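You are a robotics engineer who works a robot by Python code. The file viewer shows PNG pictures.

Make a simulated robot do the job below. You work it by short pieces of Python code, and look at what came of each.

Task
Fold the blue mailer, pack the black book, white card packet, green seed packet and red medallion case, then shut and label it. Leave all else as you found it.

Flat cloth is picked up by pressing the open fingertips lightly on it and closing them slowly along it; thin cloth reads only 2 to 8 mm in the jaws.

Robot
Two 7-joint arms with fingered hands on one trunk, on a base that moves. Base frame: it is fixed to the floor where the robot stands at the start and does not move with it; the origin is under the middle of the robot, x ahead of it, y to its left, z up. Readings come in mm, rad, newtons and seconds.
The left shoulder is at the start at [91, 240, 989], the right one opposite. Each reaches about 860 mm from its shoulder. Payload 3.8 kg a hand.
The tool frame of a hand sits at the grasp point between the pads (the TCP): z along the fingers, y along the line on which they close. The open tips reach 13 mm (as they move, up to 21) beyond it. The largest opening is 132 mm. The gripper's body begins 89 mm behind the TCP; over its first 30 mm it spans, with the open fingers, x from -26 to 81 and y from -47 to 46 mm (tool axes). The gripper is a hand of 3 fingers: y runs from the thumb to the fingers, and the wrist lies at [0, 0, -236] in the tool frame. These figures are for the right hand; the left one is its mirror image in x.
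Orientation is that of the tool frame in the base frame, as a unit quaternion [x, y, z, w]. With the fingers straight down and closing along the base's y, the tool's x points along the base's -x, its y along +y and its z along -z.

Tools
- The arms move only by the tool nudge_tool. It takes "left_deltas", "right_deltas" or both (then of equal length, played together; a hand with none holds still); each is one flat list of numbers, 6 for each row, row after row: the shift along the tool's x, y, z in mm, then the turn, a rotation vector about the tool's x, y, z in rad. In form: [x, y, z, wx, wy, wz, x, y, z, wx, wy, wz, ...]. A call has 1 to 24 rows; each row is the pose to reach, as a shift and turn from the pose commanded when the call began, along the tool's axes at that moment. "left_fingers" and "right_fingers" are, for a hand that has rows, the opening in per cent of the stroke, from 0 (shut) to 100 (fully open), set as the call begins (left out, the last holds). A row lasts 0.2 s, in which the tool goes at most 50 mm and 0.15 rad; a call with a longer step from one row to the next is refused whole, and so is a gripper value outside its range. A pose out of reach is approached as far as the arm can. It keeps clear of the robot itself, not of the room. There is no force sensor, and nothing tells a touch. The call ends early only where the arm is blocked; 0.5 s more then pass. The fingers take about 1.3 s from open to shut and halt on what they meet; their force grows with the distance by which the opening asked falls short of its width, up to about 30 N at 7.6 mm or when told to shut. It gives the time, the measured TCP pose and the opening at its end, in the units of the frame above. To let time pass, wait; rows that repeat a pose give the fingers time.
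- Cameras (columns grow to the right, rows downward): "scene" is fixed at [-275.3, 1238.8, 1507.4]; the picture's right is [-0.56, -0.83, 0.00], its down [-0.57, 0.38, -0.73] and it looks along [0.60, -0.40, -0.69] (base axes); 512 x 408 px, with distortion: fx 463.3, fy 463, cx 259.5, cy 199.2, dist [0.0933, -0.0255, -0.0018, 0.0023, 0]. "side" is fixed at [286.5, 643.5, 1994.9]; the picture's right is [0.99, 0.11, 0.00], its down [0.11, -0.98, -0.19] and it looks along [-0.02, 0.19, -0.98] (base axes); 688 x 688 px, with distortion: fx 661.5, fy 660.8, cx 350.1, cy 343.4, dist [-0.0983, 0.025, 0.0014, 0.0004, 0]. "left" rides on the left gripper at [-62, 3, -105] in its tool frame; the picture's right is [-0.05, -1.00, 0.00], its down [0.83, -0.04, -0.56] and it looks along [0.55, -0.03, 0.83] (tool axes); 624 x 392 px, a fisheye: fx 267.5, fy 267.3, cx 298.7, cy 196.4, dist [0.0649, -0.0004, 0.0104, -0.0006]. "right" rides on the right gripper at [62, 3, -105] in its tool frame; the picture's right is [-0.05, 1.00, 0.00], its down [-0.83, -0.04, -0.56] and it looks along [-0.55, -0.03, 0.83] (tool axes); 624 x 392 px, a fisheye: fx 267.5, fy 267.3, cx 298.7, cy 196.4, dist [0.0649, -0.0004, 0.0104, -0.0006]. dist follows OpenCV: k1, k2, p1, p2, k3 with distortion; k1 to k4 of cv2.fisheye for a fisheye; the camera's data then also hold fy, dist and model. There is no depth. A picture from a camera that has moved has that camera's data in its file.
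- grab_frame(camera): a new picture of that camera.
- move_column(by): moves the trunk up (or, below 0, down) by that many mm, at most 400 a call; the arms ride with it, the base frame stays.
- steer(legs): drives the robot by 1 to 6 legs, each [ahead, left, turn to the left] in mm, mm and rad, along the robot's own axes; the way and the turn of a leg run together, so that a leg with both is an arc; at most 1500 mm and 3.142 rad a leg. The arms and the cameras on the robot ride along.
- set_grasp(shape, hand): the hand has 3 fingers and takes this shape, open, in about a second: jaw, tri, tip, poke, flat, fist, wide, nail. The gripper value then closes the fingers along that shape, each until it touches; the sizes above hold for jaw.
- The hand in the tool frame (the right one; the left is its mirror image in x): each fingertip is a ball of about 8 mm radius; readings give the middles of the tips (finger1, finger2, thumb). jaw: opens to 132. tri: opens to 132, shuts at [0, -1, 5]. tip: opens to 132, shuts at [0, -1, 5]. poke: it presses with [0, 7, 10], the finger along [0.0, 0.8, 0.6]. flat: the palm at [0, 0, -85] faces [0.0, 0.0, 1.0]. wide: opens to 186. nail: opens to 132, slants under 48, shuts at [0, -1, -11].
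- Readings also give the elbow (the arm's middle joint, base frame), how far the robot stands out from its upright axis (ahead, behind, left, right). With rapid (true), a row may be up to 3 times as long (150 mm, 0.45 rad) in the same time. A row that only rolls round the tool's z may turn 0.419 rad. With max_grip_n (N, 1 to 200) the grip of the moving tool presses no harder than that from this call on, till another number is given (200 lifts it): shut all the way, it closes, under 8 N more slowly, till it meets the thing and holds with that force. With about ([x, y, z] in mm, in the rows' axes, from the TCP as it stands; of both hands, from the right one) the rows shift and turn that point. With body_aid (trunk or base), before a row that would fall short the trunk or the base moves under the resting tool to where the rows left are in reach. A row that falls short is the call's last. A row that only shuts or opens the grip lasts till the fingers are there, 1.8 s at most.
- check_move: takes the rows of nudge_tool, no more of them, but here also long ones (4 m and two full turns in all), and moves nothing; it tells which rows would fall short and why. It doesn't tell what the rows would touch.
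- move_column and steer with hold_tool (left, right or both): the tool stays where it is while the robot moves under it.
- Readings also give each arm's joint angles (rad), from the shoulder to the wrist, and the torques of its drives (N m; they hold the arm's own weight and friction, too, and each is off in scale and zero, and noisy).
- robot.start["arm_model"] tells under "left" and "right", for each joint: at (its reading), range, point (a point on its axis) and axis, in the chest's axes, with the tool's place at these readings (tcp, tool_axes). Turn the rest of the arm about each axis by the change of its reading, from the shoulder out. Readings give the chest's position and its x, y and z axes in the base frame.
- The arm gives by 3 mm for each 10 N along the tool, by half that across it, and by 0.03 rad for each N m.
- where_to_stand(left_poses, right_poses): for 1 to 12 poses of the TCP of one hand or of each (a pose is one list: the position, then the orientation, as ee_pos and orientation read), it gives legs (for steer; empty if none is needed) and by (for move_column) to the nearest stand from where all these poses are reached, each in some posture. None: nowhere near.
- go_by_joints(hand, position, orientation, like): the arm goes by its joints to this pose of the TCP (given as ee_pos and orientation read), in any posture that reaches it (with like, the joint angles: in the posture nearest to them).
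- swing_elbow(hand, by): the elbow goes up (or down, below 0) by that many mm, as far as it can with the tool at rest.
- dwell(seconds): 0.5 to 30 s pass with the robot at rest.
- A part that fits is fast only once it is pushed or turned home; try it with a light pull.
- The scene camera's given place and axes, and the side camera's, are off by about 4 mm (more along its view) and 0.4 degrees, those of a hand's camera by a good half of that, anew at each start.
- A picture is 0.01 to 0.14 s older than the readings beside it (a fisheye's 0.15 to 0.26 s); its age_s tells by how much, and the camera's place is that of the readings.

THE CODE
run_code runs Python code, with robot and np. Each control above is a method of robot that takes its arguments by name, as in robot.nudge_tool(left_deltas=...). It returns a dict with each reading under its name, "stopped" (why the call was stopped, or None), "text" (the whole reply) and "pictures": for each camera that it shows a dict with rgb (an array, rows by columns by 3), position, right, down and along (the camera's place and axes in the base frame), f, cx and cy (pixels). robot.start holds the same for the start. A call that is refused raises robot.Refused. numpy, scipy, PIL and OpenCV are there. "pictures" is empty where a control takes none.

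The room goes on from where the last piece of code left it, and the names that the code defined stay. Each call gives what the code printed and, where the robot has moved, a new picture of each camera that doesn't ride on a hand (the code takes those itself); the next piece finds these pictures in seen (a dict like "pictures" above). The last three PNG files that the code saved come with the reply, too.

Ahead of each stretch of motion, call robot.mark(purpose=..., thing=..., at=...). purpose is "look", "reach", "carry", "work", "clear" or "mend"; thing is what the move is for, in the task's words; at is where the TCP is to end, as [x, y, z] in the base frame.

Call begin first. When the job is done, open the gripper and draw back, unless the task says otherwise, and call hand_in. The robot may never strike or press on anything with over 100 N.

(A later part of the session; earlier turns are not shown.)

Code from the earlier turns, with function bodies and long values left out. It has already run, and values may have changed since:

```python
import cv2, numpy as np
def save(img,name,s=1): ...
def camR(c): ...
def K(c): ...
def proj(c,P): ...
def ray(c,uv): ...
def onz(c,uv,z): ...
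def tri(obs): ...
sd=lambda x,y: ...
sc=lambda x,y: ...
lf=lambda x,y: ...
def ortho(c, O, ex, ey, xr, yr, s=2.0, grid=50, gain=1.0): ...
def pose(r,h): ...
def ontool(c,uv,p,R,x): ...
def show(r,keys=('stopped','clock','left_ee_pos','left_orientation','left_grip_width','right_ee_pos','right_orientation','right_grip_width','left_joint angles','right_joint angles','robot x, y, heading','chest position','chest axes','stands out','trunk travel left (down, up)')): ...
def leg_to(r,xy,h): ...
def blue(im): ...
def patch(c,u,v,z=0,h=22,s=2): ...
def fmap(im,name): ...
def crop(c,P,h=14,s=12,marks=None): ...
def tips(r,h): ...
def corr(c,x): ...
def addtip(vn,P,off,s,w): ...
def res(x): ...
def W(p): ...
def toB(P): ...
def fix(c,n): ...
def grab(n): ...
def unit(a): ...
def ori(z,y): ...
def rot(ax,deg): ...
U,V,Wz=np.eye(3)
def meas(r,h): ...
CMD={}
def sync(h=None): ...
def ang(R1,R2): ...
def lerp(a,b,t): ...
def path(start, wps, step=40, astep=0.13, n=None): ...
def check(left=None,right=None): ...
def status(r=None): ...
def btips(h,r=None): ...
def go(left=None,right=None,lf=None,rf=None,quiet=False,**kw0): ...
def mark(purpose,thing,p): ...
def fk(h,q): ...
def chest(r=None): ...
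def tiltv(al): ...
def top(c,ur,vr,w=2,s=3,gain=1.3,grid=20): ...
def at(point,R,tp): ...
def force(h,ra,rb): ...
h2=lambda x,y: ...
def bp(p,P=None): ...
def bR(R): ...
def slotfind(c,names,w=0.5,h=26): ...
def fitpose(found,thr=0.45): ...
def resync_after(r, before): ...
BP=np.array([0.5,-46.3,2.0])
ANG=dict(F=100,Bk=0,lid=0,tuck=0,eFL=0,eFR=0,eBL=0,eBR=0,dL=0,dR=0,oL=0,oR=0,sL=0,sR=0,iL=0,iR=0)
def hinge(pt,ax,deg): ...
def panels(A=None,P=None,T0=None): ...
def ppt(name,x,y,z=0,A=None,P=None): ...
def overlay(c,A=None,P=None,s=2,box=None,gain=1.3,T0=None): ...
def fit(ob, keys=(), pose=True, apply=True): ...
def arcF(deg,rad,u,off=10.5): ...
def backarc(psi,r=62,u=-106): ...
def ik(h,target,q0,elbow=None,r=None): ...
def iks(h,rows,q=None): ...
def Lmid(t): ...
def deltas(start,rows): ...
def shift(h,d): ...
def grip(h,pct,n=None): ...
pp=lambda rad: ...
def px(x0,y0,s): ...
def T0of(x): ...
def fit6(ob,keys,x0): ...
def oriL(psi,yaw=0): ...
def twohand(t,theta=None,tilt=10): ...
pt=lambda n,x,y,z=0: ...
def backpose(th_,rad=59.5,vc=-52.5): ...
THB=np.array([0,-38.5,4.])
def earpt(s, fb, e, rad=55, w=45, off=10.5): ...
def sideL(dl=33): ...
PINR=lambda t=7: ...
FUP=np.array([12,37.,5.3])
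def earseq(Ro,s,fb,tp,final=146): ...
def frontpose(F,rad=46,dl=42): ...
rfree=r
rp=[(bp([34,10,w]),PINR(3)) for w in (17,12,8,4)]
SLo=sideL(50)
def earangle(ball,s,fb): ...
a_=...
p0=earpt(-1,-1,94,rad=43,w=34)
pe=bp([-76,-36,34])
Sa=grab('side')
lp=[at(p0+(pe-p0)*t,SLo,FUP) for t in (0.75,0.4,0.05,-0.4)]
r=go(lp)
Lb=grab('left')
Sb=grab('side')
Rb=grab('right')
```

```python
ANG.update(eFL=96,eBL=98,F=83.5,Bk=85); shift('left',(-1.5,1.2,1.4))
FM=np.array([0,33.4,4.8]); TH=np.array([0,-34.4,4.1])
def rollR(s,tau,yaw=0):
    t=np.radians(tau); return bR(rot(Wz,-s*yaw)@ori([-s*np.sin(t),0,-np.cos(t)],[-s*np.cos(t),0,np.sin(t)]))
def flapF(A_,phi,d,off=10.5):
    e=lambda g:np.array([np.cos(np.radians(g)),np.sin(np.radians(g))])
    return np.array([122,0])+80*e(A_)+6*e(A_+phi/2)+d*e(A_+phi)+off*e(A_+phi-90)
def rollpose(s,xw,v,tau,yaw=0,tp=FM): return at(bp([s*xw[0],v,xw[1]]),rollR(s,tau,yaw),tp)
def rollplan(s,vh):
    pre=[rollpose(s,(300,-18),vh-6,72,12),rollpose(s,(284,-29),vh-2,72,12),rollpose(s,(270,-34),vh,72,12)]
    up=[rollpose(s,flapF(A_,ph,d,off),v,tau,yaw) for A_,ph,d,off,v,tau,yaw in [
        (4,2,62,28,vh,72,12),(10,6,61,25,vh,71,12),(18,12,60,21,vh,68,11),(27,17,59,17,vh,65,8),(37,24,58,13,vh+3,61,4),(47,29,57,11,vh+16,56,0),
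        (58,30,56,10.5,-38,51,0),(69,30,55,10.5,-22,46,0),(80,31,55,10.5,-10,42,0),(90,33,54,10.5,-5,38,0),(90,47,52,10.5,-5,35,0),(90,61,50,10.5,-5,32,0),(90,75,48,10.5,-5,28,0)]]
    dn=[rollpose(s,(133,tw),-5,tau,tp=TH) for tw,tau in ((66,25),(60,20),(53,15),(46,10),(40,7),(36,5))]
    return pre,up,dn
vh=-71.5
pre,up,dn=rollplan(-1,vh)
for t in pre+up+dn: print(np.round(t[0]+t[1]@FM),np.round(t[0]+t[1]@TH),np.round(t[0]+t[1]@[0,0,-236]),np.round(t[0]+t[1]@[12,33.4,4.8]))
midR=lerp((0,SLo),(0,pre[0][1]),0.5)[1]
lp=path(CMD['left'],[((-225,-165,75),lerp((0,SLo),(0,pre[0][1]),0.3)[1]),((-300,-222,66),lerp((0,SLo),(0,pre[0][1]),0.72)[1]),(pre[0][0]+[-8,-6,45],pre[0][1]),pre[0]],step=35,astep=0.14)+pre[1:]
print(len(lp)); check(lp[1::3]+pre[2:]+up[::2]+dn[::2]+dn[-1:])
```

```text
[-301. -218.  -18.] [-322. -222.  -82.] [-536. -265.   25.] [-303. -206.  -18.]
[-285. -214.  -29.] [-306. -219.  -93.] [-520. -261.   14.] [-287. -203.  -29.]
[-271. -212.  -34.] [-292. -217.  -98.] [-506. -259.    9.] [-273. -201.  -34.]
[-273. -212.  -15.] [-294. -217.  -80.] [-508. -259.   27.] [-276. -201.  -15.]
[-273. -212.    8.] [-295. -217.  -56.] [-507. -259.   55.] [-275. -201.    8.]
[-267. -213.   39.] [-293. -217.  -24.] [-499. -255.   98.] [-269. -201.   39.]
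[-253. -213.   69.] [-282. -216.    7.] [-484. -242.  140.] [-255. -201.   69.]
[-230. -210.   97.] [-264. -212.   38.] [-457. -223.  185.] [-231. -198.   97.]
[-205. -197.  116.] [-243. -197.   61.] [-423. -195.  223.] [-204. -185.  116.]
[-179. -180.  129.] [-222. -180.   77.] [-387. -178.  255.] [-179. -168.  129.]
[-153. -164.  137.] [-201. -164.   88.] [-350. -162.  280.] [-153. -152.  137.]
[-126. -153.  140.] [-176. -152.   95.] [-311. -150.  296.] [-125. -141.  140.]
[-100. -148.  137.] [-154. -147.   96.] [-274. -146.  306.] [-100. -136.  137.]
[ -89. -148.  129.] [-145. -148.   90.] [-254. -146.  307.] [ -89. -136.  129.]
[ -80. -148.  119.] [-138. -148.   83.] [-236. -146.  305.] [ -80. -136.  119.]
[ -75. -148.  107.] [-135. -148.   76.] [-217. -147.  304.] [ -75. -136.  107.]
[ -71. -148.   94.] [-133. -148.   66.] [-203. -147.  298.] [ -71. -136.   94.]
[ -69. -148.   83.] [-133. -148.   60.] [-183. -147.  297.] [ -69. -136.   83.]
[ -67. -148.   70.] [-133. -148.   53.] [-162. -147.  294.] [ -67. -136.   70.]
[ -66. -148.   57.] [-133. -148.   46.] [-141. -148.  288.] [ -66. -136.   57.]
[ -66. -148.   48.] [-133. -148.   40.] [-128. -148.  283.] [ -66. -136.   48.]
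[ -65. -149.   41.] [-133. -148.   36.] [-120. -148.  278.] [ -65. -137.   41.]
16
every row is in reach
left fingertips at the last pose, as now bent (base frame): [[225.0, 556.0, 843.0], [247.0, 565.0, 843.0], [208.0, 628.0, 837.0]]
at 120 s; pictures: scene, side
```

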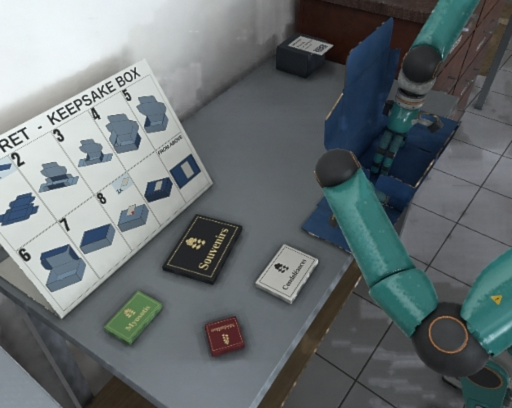

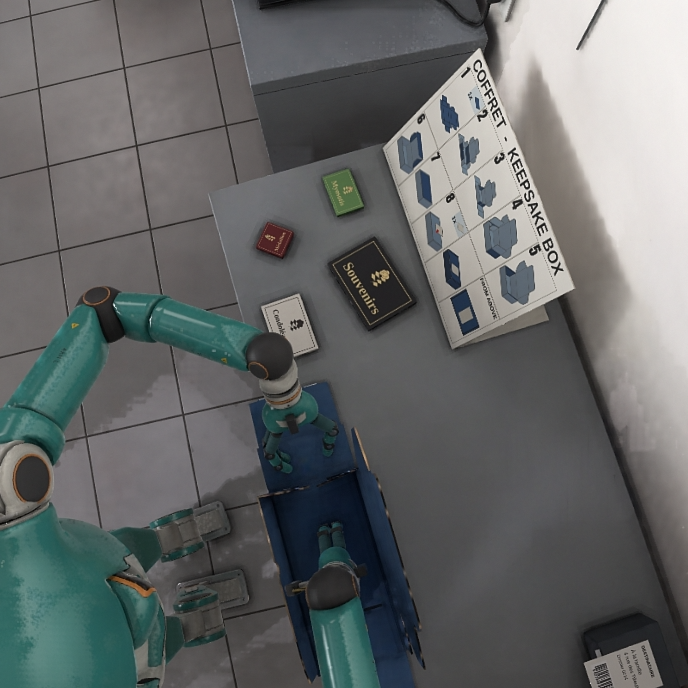

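```python
import inspect
print(FM,TH)
status()
for p,R in lp: print(np.round(p,1), np.round(R[:,2],2), np.round(R[:,1],2))
```

```text
[ 0.  33.4  4.8] [  0.  -34.4   4.1]
left p [-163.7 -138.6   32.1] err [-0.9  0.6  0.4] aerr [ 0.5 -0.   0.3] g 56.5 q 0.67 0.97 -0.29 1.92 -1.55 1.38 0.67 elb [-477. -383.  148.]
right p [  32.3 -133.2   14.1] err [-0.7  0.3 10.1] aerr [0.  0.4 0.3] g 113.3 q 2.02 0.68 -1.84 1.83 1.59 -1.04 -0.03 elb [ 291. -187.  396.]
[-179.2 -146.    43.1] [ 0.7 -0.  -0.7] [ 0.1 -1.   0.1]
[-195.5 -152.8   54.5] [ 0.7 -0.  -0.7] [ 0.1 -1.   0.2]
[-211.9 -159.6   65.9] [ 0.8 -0.1 -0.7] [ 0.2 -0.9  0.3]
[-227.8 -167.1   74.7] [ 0.8 -0.1 -0.6] [ 0.3 -0.9  0.4]
[-241.9 -177.8   73. ] [ 0.8 -0.1 -0.6] [ 0.3 -0.8  0.5]
[-255.9 -188.5   71.3] [ 0.8 -0.  -0.5] [ 0.4 -0.7  0.6]
[-270.  -199.2   69.6] [ 0.9 -0.  -0.5] [ 0.4 -0.6  0.7]
[-284.1 -209.9   67.9] [ 0.9  0.  -0.5] [ 0.4 -0.5  0.8]
[-298.2 -220.6   66.2] [ 0.9  0.  -0.4] [ 0.4 -0.4  0.8]
[-305.8 -223.2   49. ] [ 0.9  0.1 -0.4] [ 0.4 -0.3  0.9]
[-312.4 -224.7   29.4] [ 0.9  0.1 -0.3] [ 0.4 -0.1  0.9]
[-319.  -226.1    9.9] [ 0.9  0.2 -0.3] [ 0.3 -0.   0.9]
[-321.6 -225.6  -14.3] [ 0.9  0.2 -0.3] [0.3 0.1 0.9]
[-315.5 -221.   -48.3] [ 0.9  0.2 -0.3] [0.3 0.1 0.9]
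[-299.5 -217.2  -59.3] [ 0.9  0.2 -0.3] [0.3 0.1 0.9]
[-285.5 -215.4  -64.3] [ 0.9  0.2 -0.3] [0.3 0.1 0.9]
at 120 s; pictures: none, as the robot has not moved
```

```python
cs=grab('side'); cc=grab('scene')
save(overlay(cs,s=3,box=(220,350,580,688),gain=1.3),'a.png',1)
save(overlay(cc,s=3,box=(150,0,512,300),gain=1.3),'b.png',1)
```

```text
at 120 s; pictures: a.png, b.png
```

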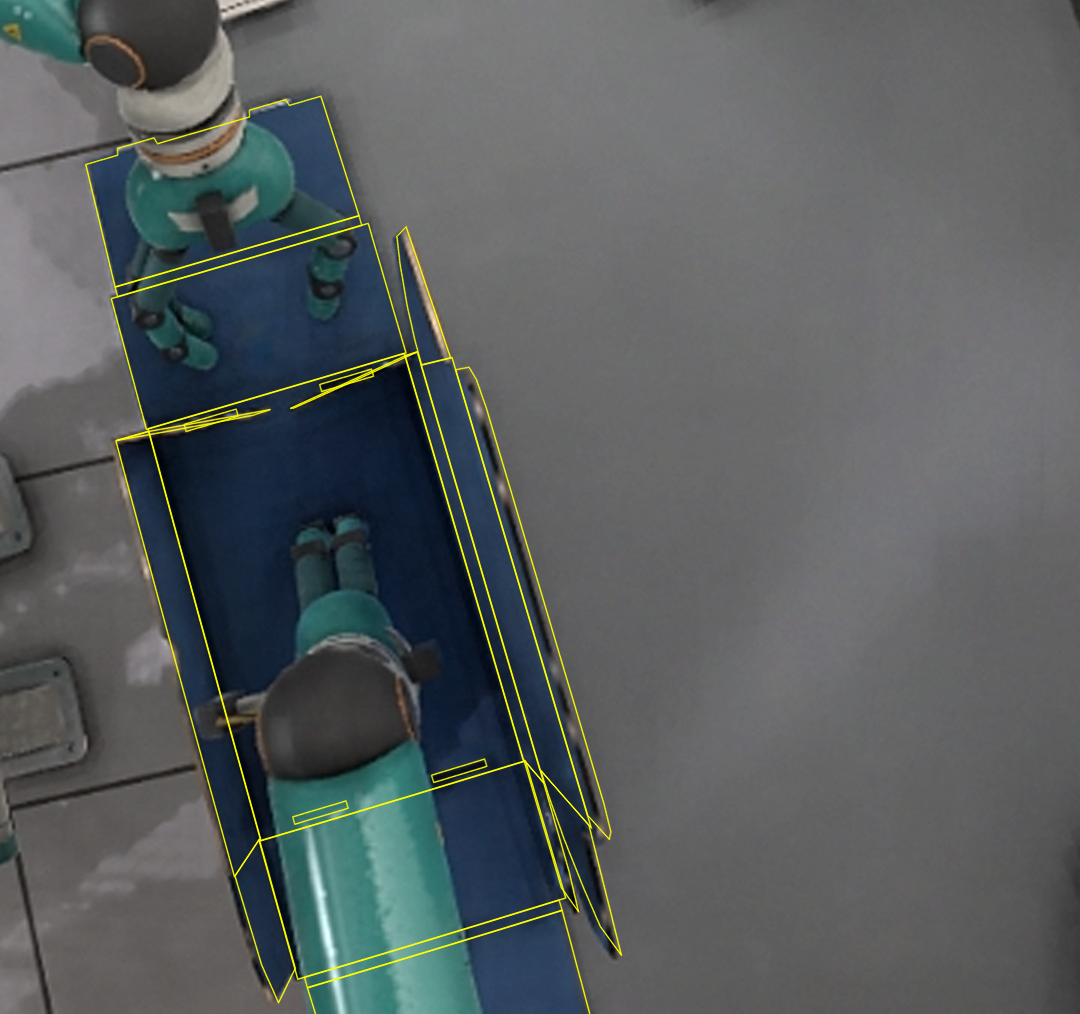

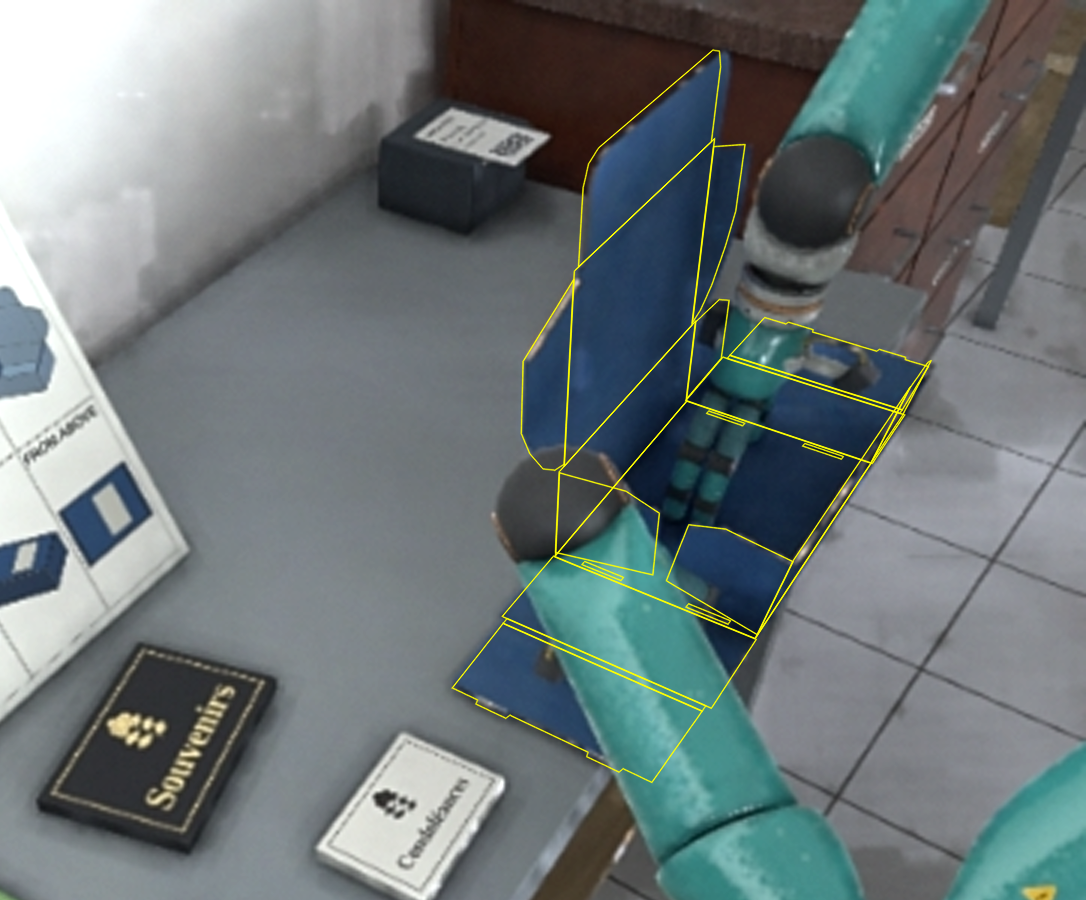

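```python
pre,up,dn=rollplan(-1,-71.5)
for p,R in pre+up+dn:
    print(np.round(p,0),'F',np.round(p+R@FM),'T',np.round(p+R@TH),'wrist',np.round(p-236*R[:,2]),'cam',np.round(p+R@np.array([-62,3,-105])))
mark('reach','blue mailer: left side flap',lp[-1][0])
go(lp,lf=38)
cs=grab('side'); cc=grab('scene'); cl=grab('left')
save(overlay(cs,s=3,box=(180,280,540,620),gain=1.3),'a.png',1)
save(overlay(cc,s=3,box=(150,100,512,408),gain=1.3),'b.png',1)
save(overlay(cl,s=2,gain=1.3),'c.png',1)
```

```text
[-316. -221.  -48.] F [-301. -218.  -18.] T [-322. -222.  -82.] wrist [-536. -265.   25.] cam [-400. -301.  -13.]
[-299. -217.  -59.] F [-285. -214.  -29.] T [-306. -219.  -93.] wrist [-520. -261.   14.] cam [-384. -297.  -24.]
[-285. -215.  -64.] F [-271. -212.  -34.] T [-292. -217.  -98.] wrist [-506. -259.    9.] cam [-370. -296.  -29.]
[-288. -215.  -46.] F [-273. -212.  -15.] T [-294. -217.  -80.] wrist [-508. -259.   27.] cam [-373. -296.  -10.]
[-288. -215.  -22.] F [-273. -212.    8.] T [-295. -217.  -56.] wrist [-507. -259.   55.] cam [-372. -296.   15.]
[-284. -216.   10.] F [-267. -213.   39.] T [-293. -217.  -24.] wrist [-499. -255.   98.] cam [-367. -294.   52.]
[-272. -215.   40.] F [-253. -213.   69.] T [-282. -216.    7.] wrist [-484. -242.  140.] cam [-357. -288.   87.]
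[-250. -211.   70.] F [-230. -210.   97.] T [-264. -212.   38.] wrist [-457. -223.  185.] cam [-337. -278.  124.]
[-227. -197.   91.] F [-205. -197.  116.] T [-243. -197.   61.] wrist [-423. -195.  223.] cam [-313. -258.  153.]
[-204. -180.  106.] F [-179. -180.  129.] T [-222. -180.   77.] wrist [-387. -178.  255.] cam [-284. -241.  175.]
[-180. -164.  116.] F [-153. -164.  137.] T [-201. -164.   88.] wrist [-350. -162.  280.] cam [-254. -225.  191.]
[-154. -152.  121.] F [-126. -153.  140.] T [-176. -152.   95.] wrist [-311. -150.  296.] cam [-222. -214.  201.]
[-129. -148.  120.] F [-100. -148.  137.] T [-154. -147.   96.] wrist [-274. -146.  306.] cam [-192. -209.  205.]
[-119. -148.  113.] F [ -89. -148.  129.] T [-145. -148.   90.] wrist [-254. -146.  307.] cam [-177. -209.  201.]
[-111. -148.  105.] F [ -80. -148.  119.] T [-138. -148.   83.] wrist [-236. -146.  305.] cam [-165. -209.  196.]
[-106. -148.   96.] F [ -75. -148.  107.] T [-135. -148.   76.] wrist [-217. -147.  304.] cam [-154. -209.  190.]
[-104. -148.   84.] F [ -71. -148.   94.] T [-133. -148.   66.] wrist [-203. -147.  298.] cam [-146. -210.  181.]
[-102. -148.   76.] F [ -69. -148.   83.] T [-133. -148.   60.] wrist [-183. -147.  297.] cam [-136. -210.  175.]
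[-101. -148.   66.] F [ -67. -148.   70.] T [-133. -148.   53.] wrist [-162. -147.  294.] cam [-126. -210.  168.]
[-100. -148.   56.] F [ -66. -148.   57.] T [-133. -148.   46.] wrist [-141. -148.  288.] cam [-116. -210.  160.]
[ -99. -148.   48.] F [ -66. -148.   48.] T [-133. -148.   40.] wrist [-128. -148.  283.] cam [-110. -210.  153.]
[ -99. -148.   43.] F [ -65. -149.   41.] T [-133. -148.   36.] wrist [-120. -148.  278.] cam [-106. -210.  148.]
left p [-286.7 -214.1  -66.4] err [-1.2  1.3 -2.1] aerr [ 0.4 -0.1  0.1] g 50.4 q 0.12 0.89 -0.06 1.48 -0.92 1.29 1.31 elb [-485. -535.  117.]
right p [  32.1 -133.1   14.1] err [-0.9  0.4 10.1] aerr [0.  0.4 0.3] g 113.5 q 2.02 0.68 -1.84 1.83 1.59 -1.03 -0.03 elb [ 289. -188.  395.]
at 124 s; pictures: scene, side, a.png, b.png, c.png
```

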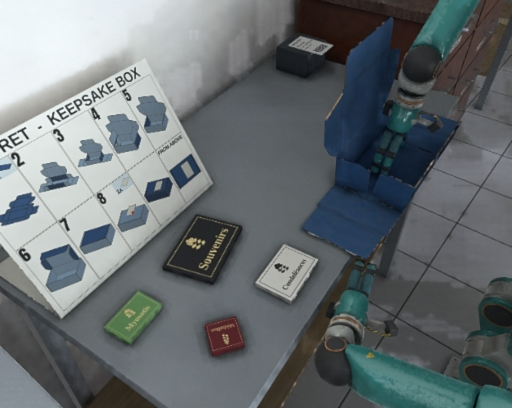

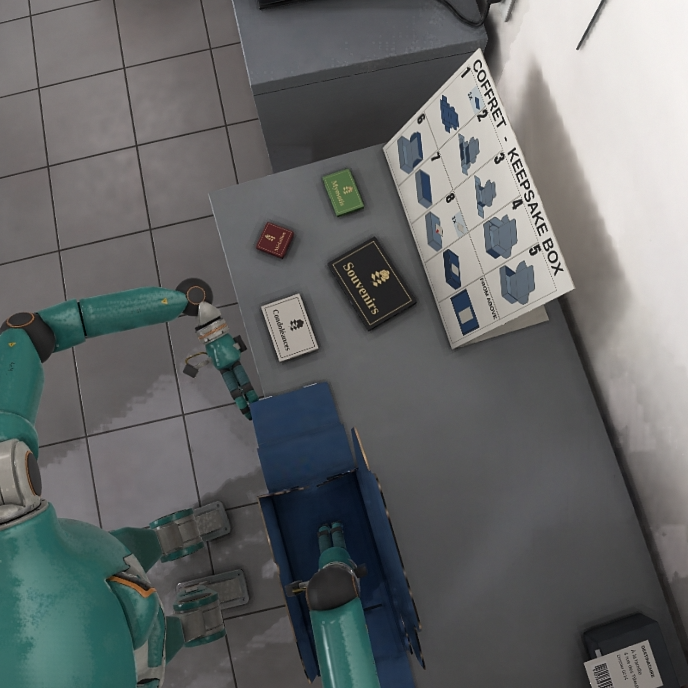

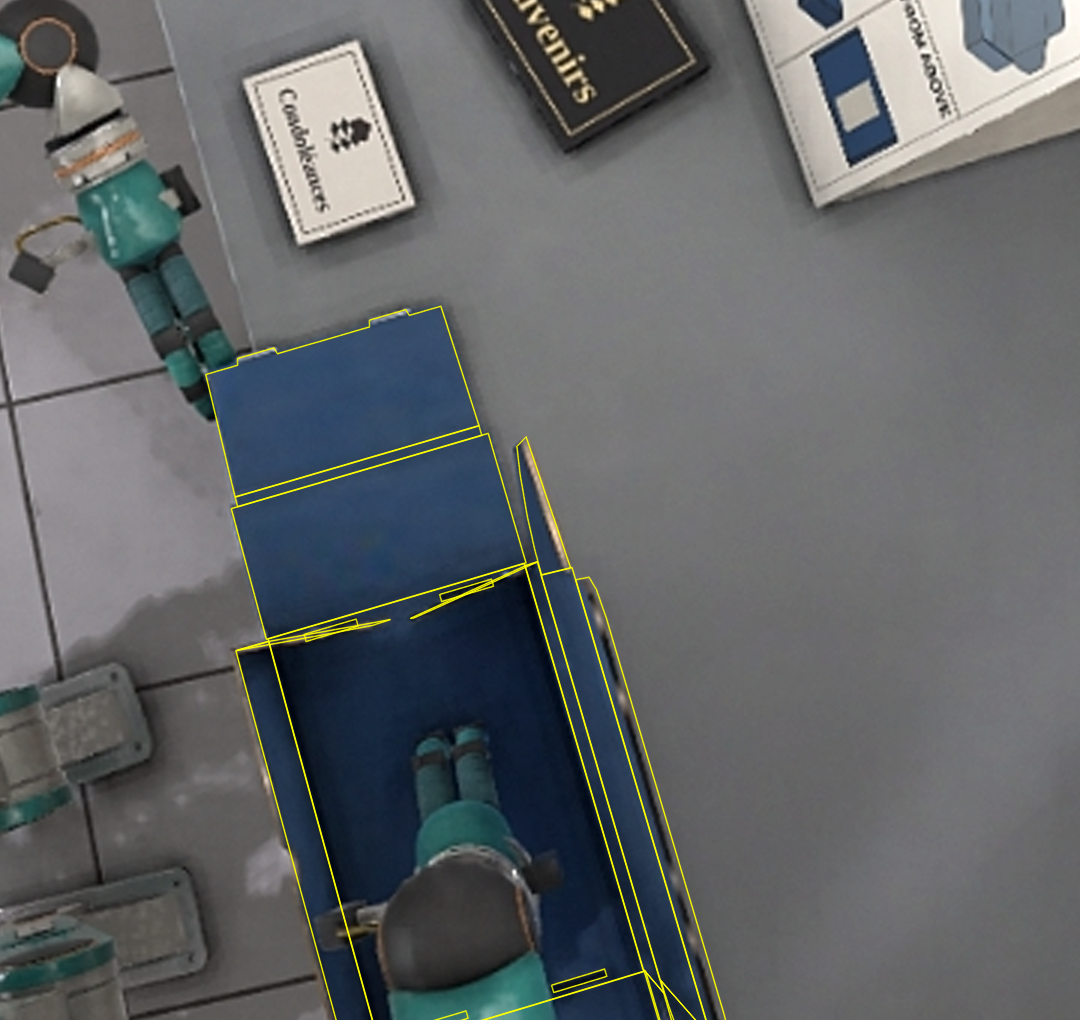

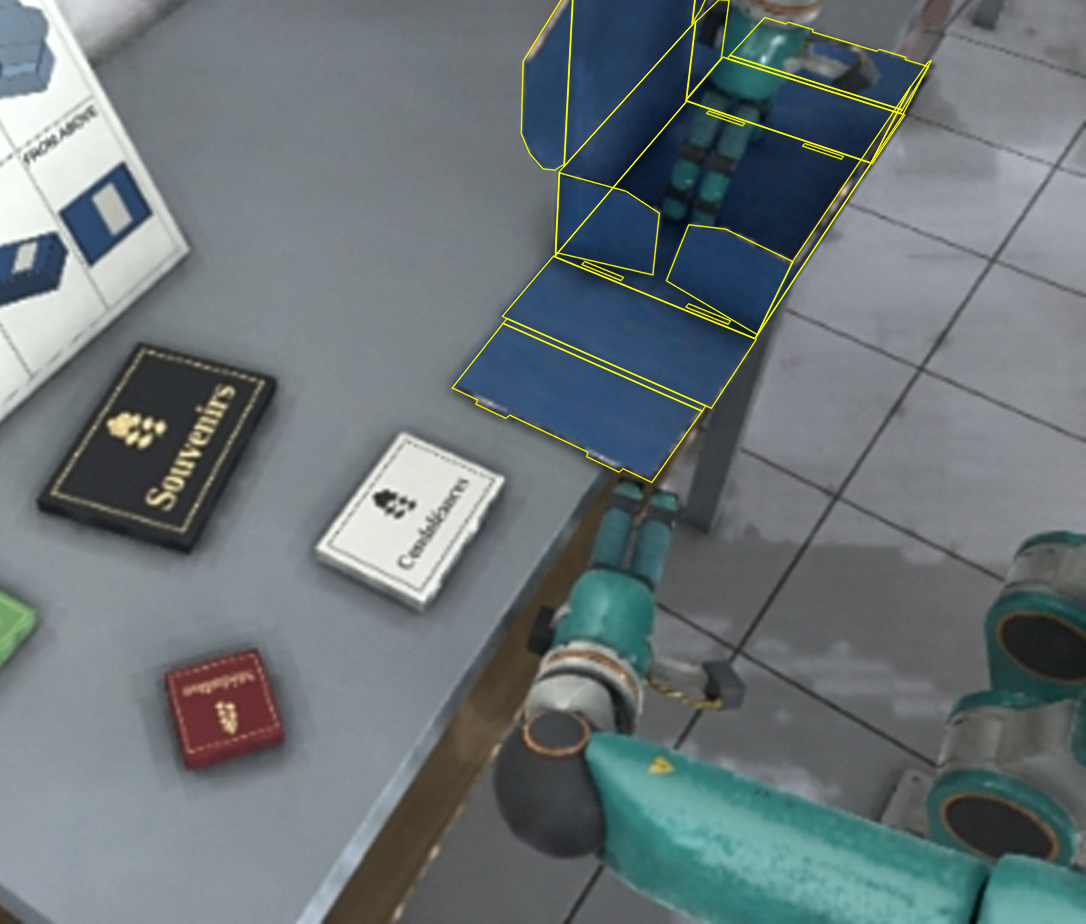

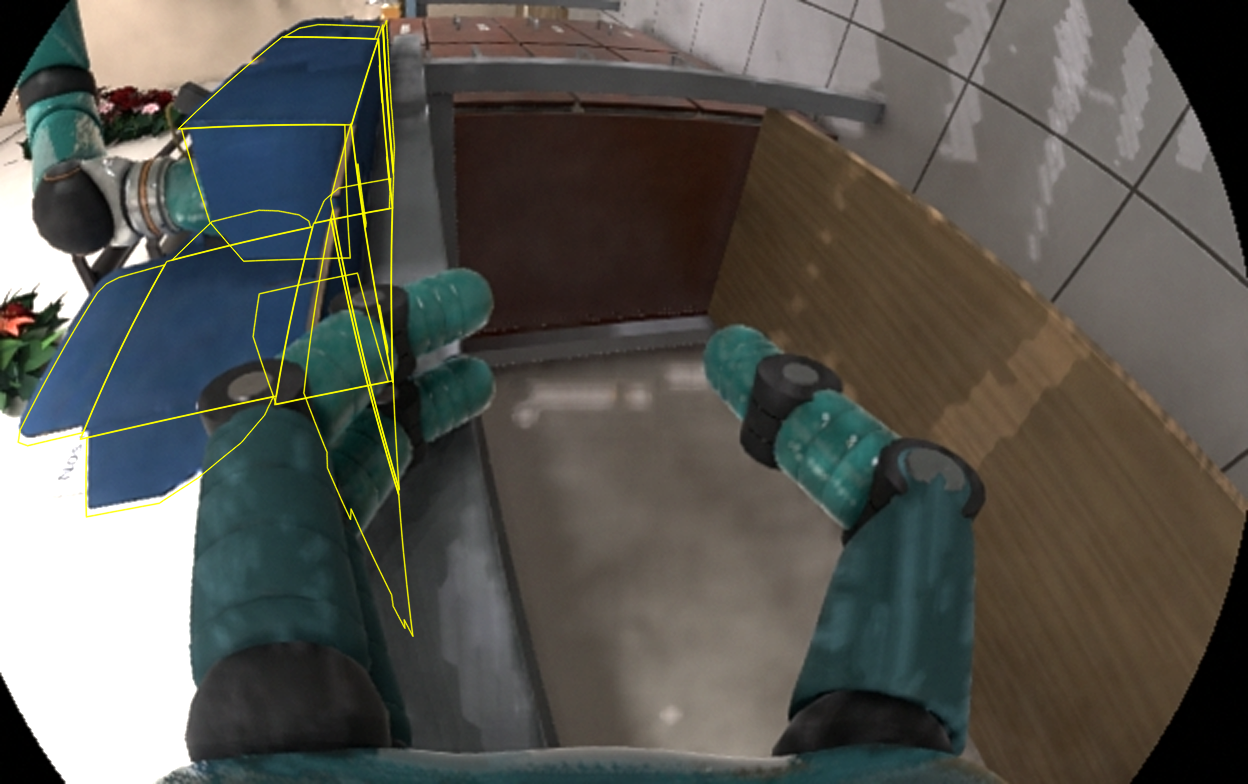

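```python
mark('work','blue mailer: left side wall',up[-1][0])
go(up[:7])
cs=grab('side'); cc=grab('scene'); cl=grab('left')
print({k:round(float(v),1) for k,v in ANG.items()})
save(overlay(cs,s=3,box=(180,320,540,660),gain=1.3),'a.png',1)
save(overlay(cc,s=3,box=(200,20,512,330),gain=1.3),'b.png',1)
save(overlay(cl,s=2,gain=1.3),'c.png',1)
```

```text
left p [-202.7 -178.5  106.9] err [1.1 1.4 0.7] aerr [0.3 0.4 0.1] g 50.4 q 0.50 1.32 -0.20 2.02 -1.07 1.16 2.05 elb [-537. -434.  240.]
right p [  31.9 -133.2   14.3] err [-1.1  0.3 10.3] aerr [0.1 0.3 0.3] g 113.9 q 2.02 0.68 -1.84 1.82 1.59 -1.04 -0.03 elb [ 288. -186.  399.]
{'F': 83.5, 'Bk': 85.0, 'lid': 0.0, 'tuck': 0.0, 'eFL': 96.0, 'eFR': 0.0, 'eBL': 98.0, 'eBR': 0.0, 'dL': 0.0, 'dR': 0.0, 'oL': 0.0, 'oR': 0.0, 'sL': 0.0, 'sR': 0.0, 'iL': 0.0, 'iR': 0.0}
at 126 s; pictures: scene, side, a.png, b.png, c.png
```

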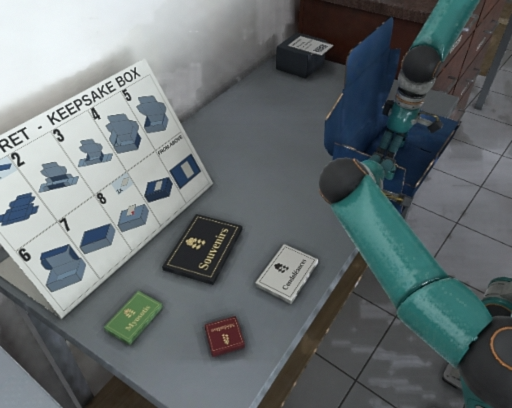

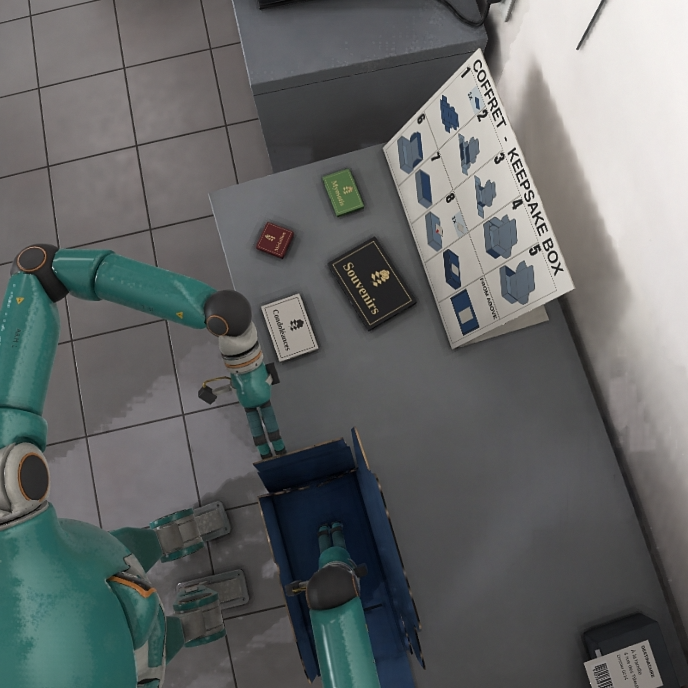

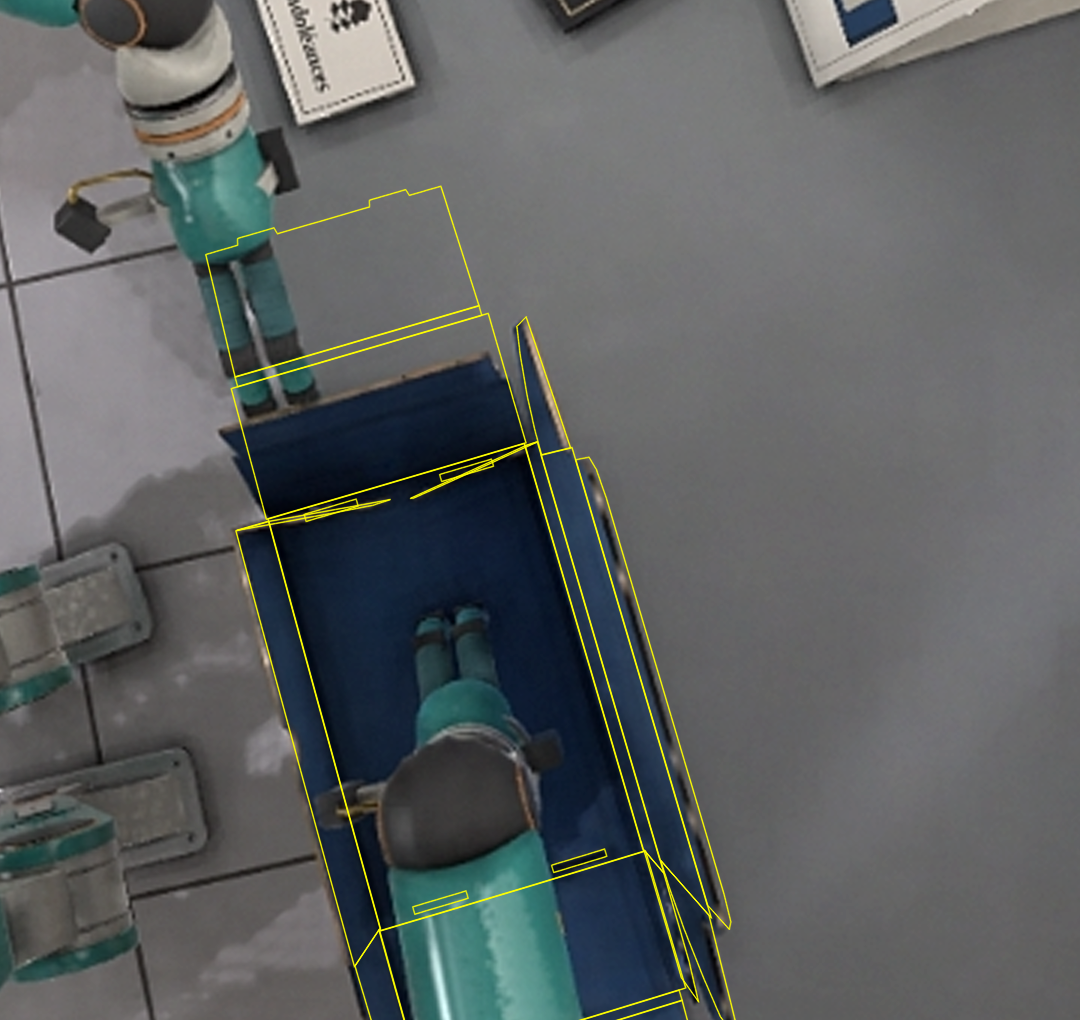

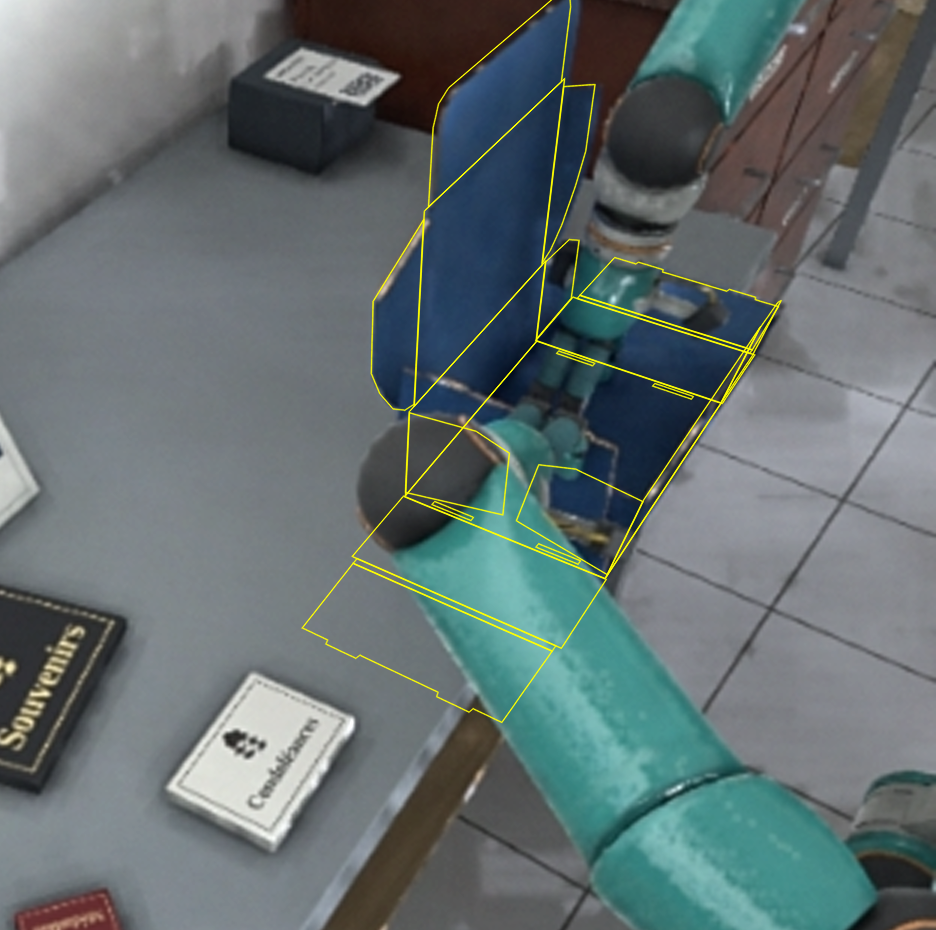

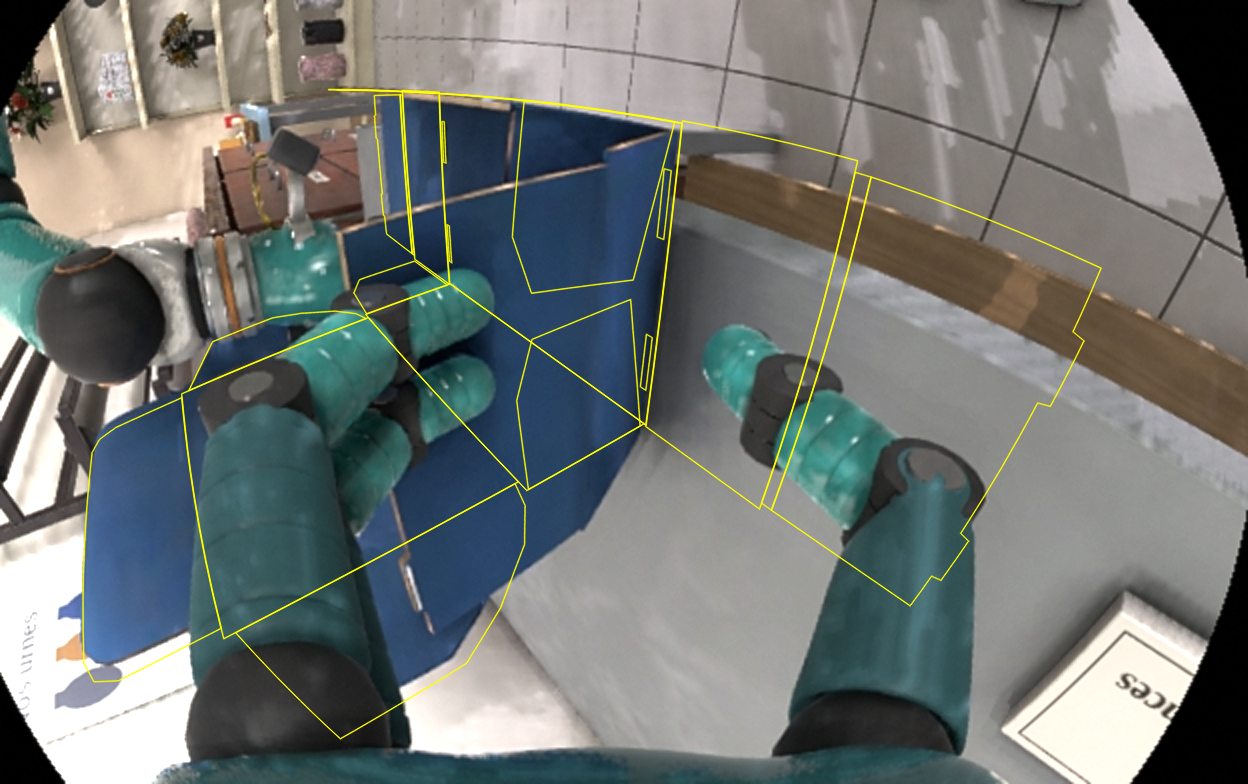

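```python
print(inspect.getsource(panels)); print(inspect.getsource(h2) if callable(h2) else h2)
for n in ['oL','sL','iL']:
    T,poly=panels()[n]; print(n,poly)
```

```text
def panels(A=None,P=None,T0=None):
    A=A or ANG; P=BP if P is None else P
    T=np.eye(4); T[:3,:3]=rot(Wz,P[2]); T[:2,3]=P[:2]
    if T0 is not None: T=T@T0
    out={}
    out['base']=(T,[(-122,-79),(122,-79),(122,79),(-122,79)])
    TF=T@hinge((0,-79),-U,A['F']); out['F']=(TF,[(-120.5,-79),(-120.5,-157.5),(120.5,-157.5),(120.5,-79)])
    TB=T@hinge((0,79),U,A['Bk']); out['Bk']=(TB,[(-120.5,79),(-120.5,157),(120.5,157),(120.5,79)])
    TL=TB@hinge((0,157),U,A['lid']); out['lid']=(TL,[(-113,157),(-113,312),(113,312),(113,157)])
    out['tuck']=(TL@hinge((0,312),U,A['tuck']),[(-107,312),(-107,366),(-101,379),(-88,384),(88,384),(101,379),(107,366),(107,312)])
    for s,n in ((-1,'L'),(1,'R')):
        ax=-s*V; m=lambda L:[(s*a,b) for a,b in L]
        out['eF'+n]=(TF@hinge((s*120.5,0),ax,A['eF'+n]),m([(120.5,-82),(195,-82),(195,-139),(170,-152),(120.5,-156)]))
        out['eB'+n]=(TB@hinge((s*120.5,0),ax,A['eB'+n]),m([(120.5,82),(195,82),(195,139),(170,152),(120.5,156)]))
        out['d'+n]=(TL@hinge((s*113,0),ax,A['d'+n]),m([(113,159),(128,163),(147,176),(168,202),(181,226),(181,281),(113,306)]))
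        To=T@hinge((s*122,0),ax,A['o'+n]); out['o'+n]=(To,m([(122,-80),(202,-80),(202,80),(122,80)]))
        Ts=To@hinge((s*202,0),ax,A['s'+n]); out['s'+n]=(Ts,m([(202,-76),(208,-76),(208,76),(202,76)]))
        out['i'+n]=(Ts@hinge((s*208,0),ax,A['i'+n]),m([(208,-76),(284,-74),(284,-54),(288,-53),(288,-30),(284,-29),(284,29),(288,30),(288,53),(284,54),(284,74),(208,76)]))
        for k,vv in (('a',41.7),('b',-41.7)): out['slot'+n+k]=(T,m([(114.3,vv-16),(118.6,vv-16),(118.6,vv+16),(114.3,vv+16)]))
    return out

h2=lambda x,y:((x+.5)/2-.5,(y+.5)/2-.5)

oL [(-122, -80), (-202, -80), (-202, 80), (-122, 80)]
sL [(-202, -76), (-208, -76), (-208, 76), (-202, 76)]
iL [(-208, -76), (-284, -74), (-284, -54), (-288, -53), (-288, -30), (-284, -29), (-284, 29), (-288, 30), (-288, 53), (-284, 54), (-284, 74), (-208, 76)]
at 126 s; pictures: none, as the robot has not moved
```

```python
ANG.update(oL=58,sL=15,iL=15)
ob=[(cl,h2(338,232),'iL',-284,-74),(cl,h2(607,149),'oL',-202,-80),(cl,h2(432,634),'iL',-284,74),(cl,h2(585,530),'oL',-202,80)]
fit(ob,('oL','sL'),pose=False)
save(overlay(cl,s=2,gain=1.3),'c.png',1)
print(btips('left'))
```

```text
pose [   0.  -144.3   -0.7] {'oL': 63.1, 'sL': 2.1} res mm [ 1.1 -5.8  0.4 -4.2  1.9 -1.  -0.1 -3.2]
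[[-178.4 -190.8  128.7]
 [-177.6 -166.5  129.5]
 [-221.1 -177.7   78.2]]
at 126 s; pictures: c.png
```

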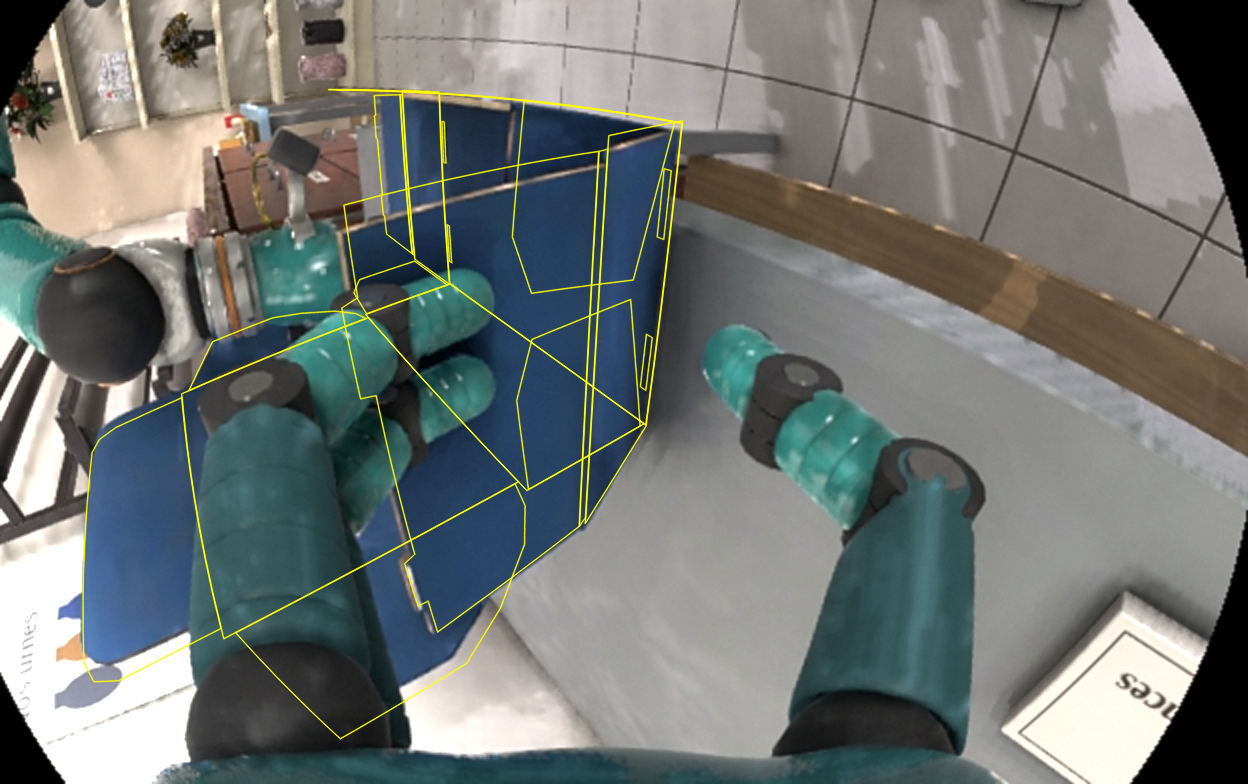

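```python
go(up[7:])
cs=grab('side'); cc=grab('scene'); cl=grab('left'); cr=grab('right')
ANG.update(oL=90,sL=37,iL=38)
save(overlay(cs,s=3,box=(180,320,540,660),gain=1.3),'a.png',1)
save(overlay(cr,s=2,gain=1.5),'b.png',1)
save(overlay(cl,s=2,gain=1.5),'c.png',1)
```

```text
left p [-105.  -146.4   96.4] err [1.5 1.6 0.5] aerr [ 0.3 -0.3  0.2] g 51.3 q 1.12 1.09 -0.68 2.08 -1.56 1.35 2.67 elb [-465. -304.  246.]
right p [  33.1 -132.5   14.6] err [ 0.1  1.  10.6] aerr [0.1 0.5 0.4] g 114.0 q 2.02 0.68 -1.84 1.82 1.59 -1.03 -0.03 elb [ 289. -189.  397.]
at 127 s; pictures: scene, side, a.png, b.png, c.png
```

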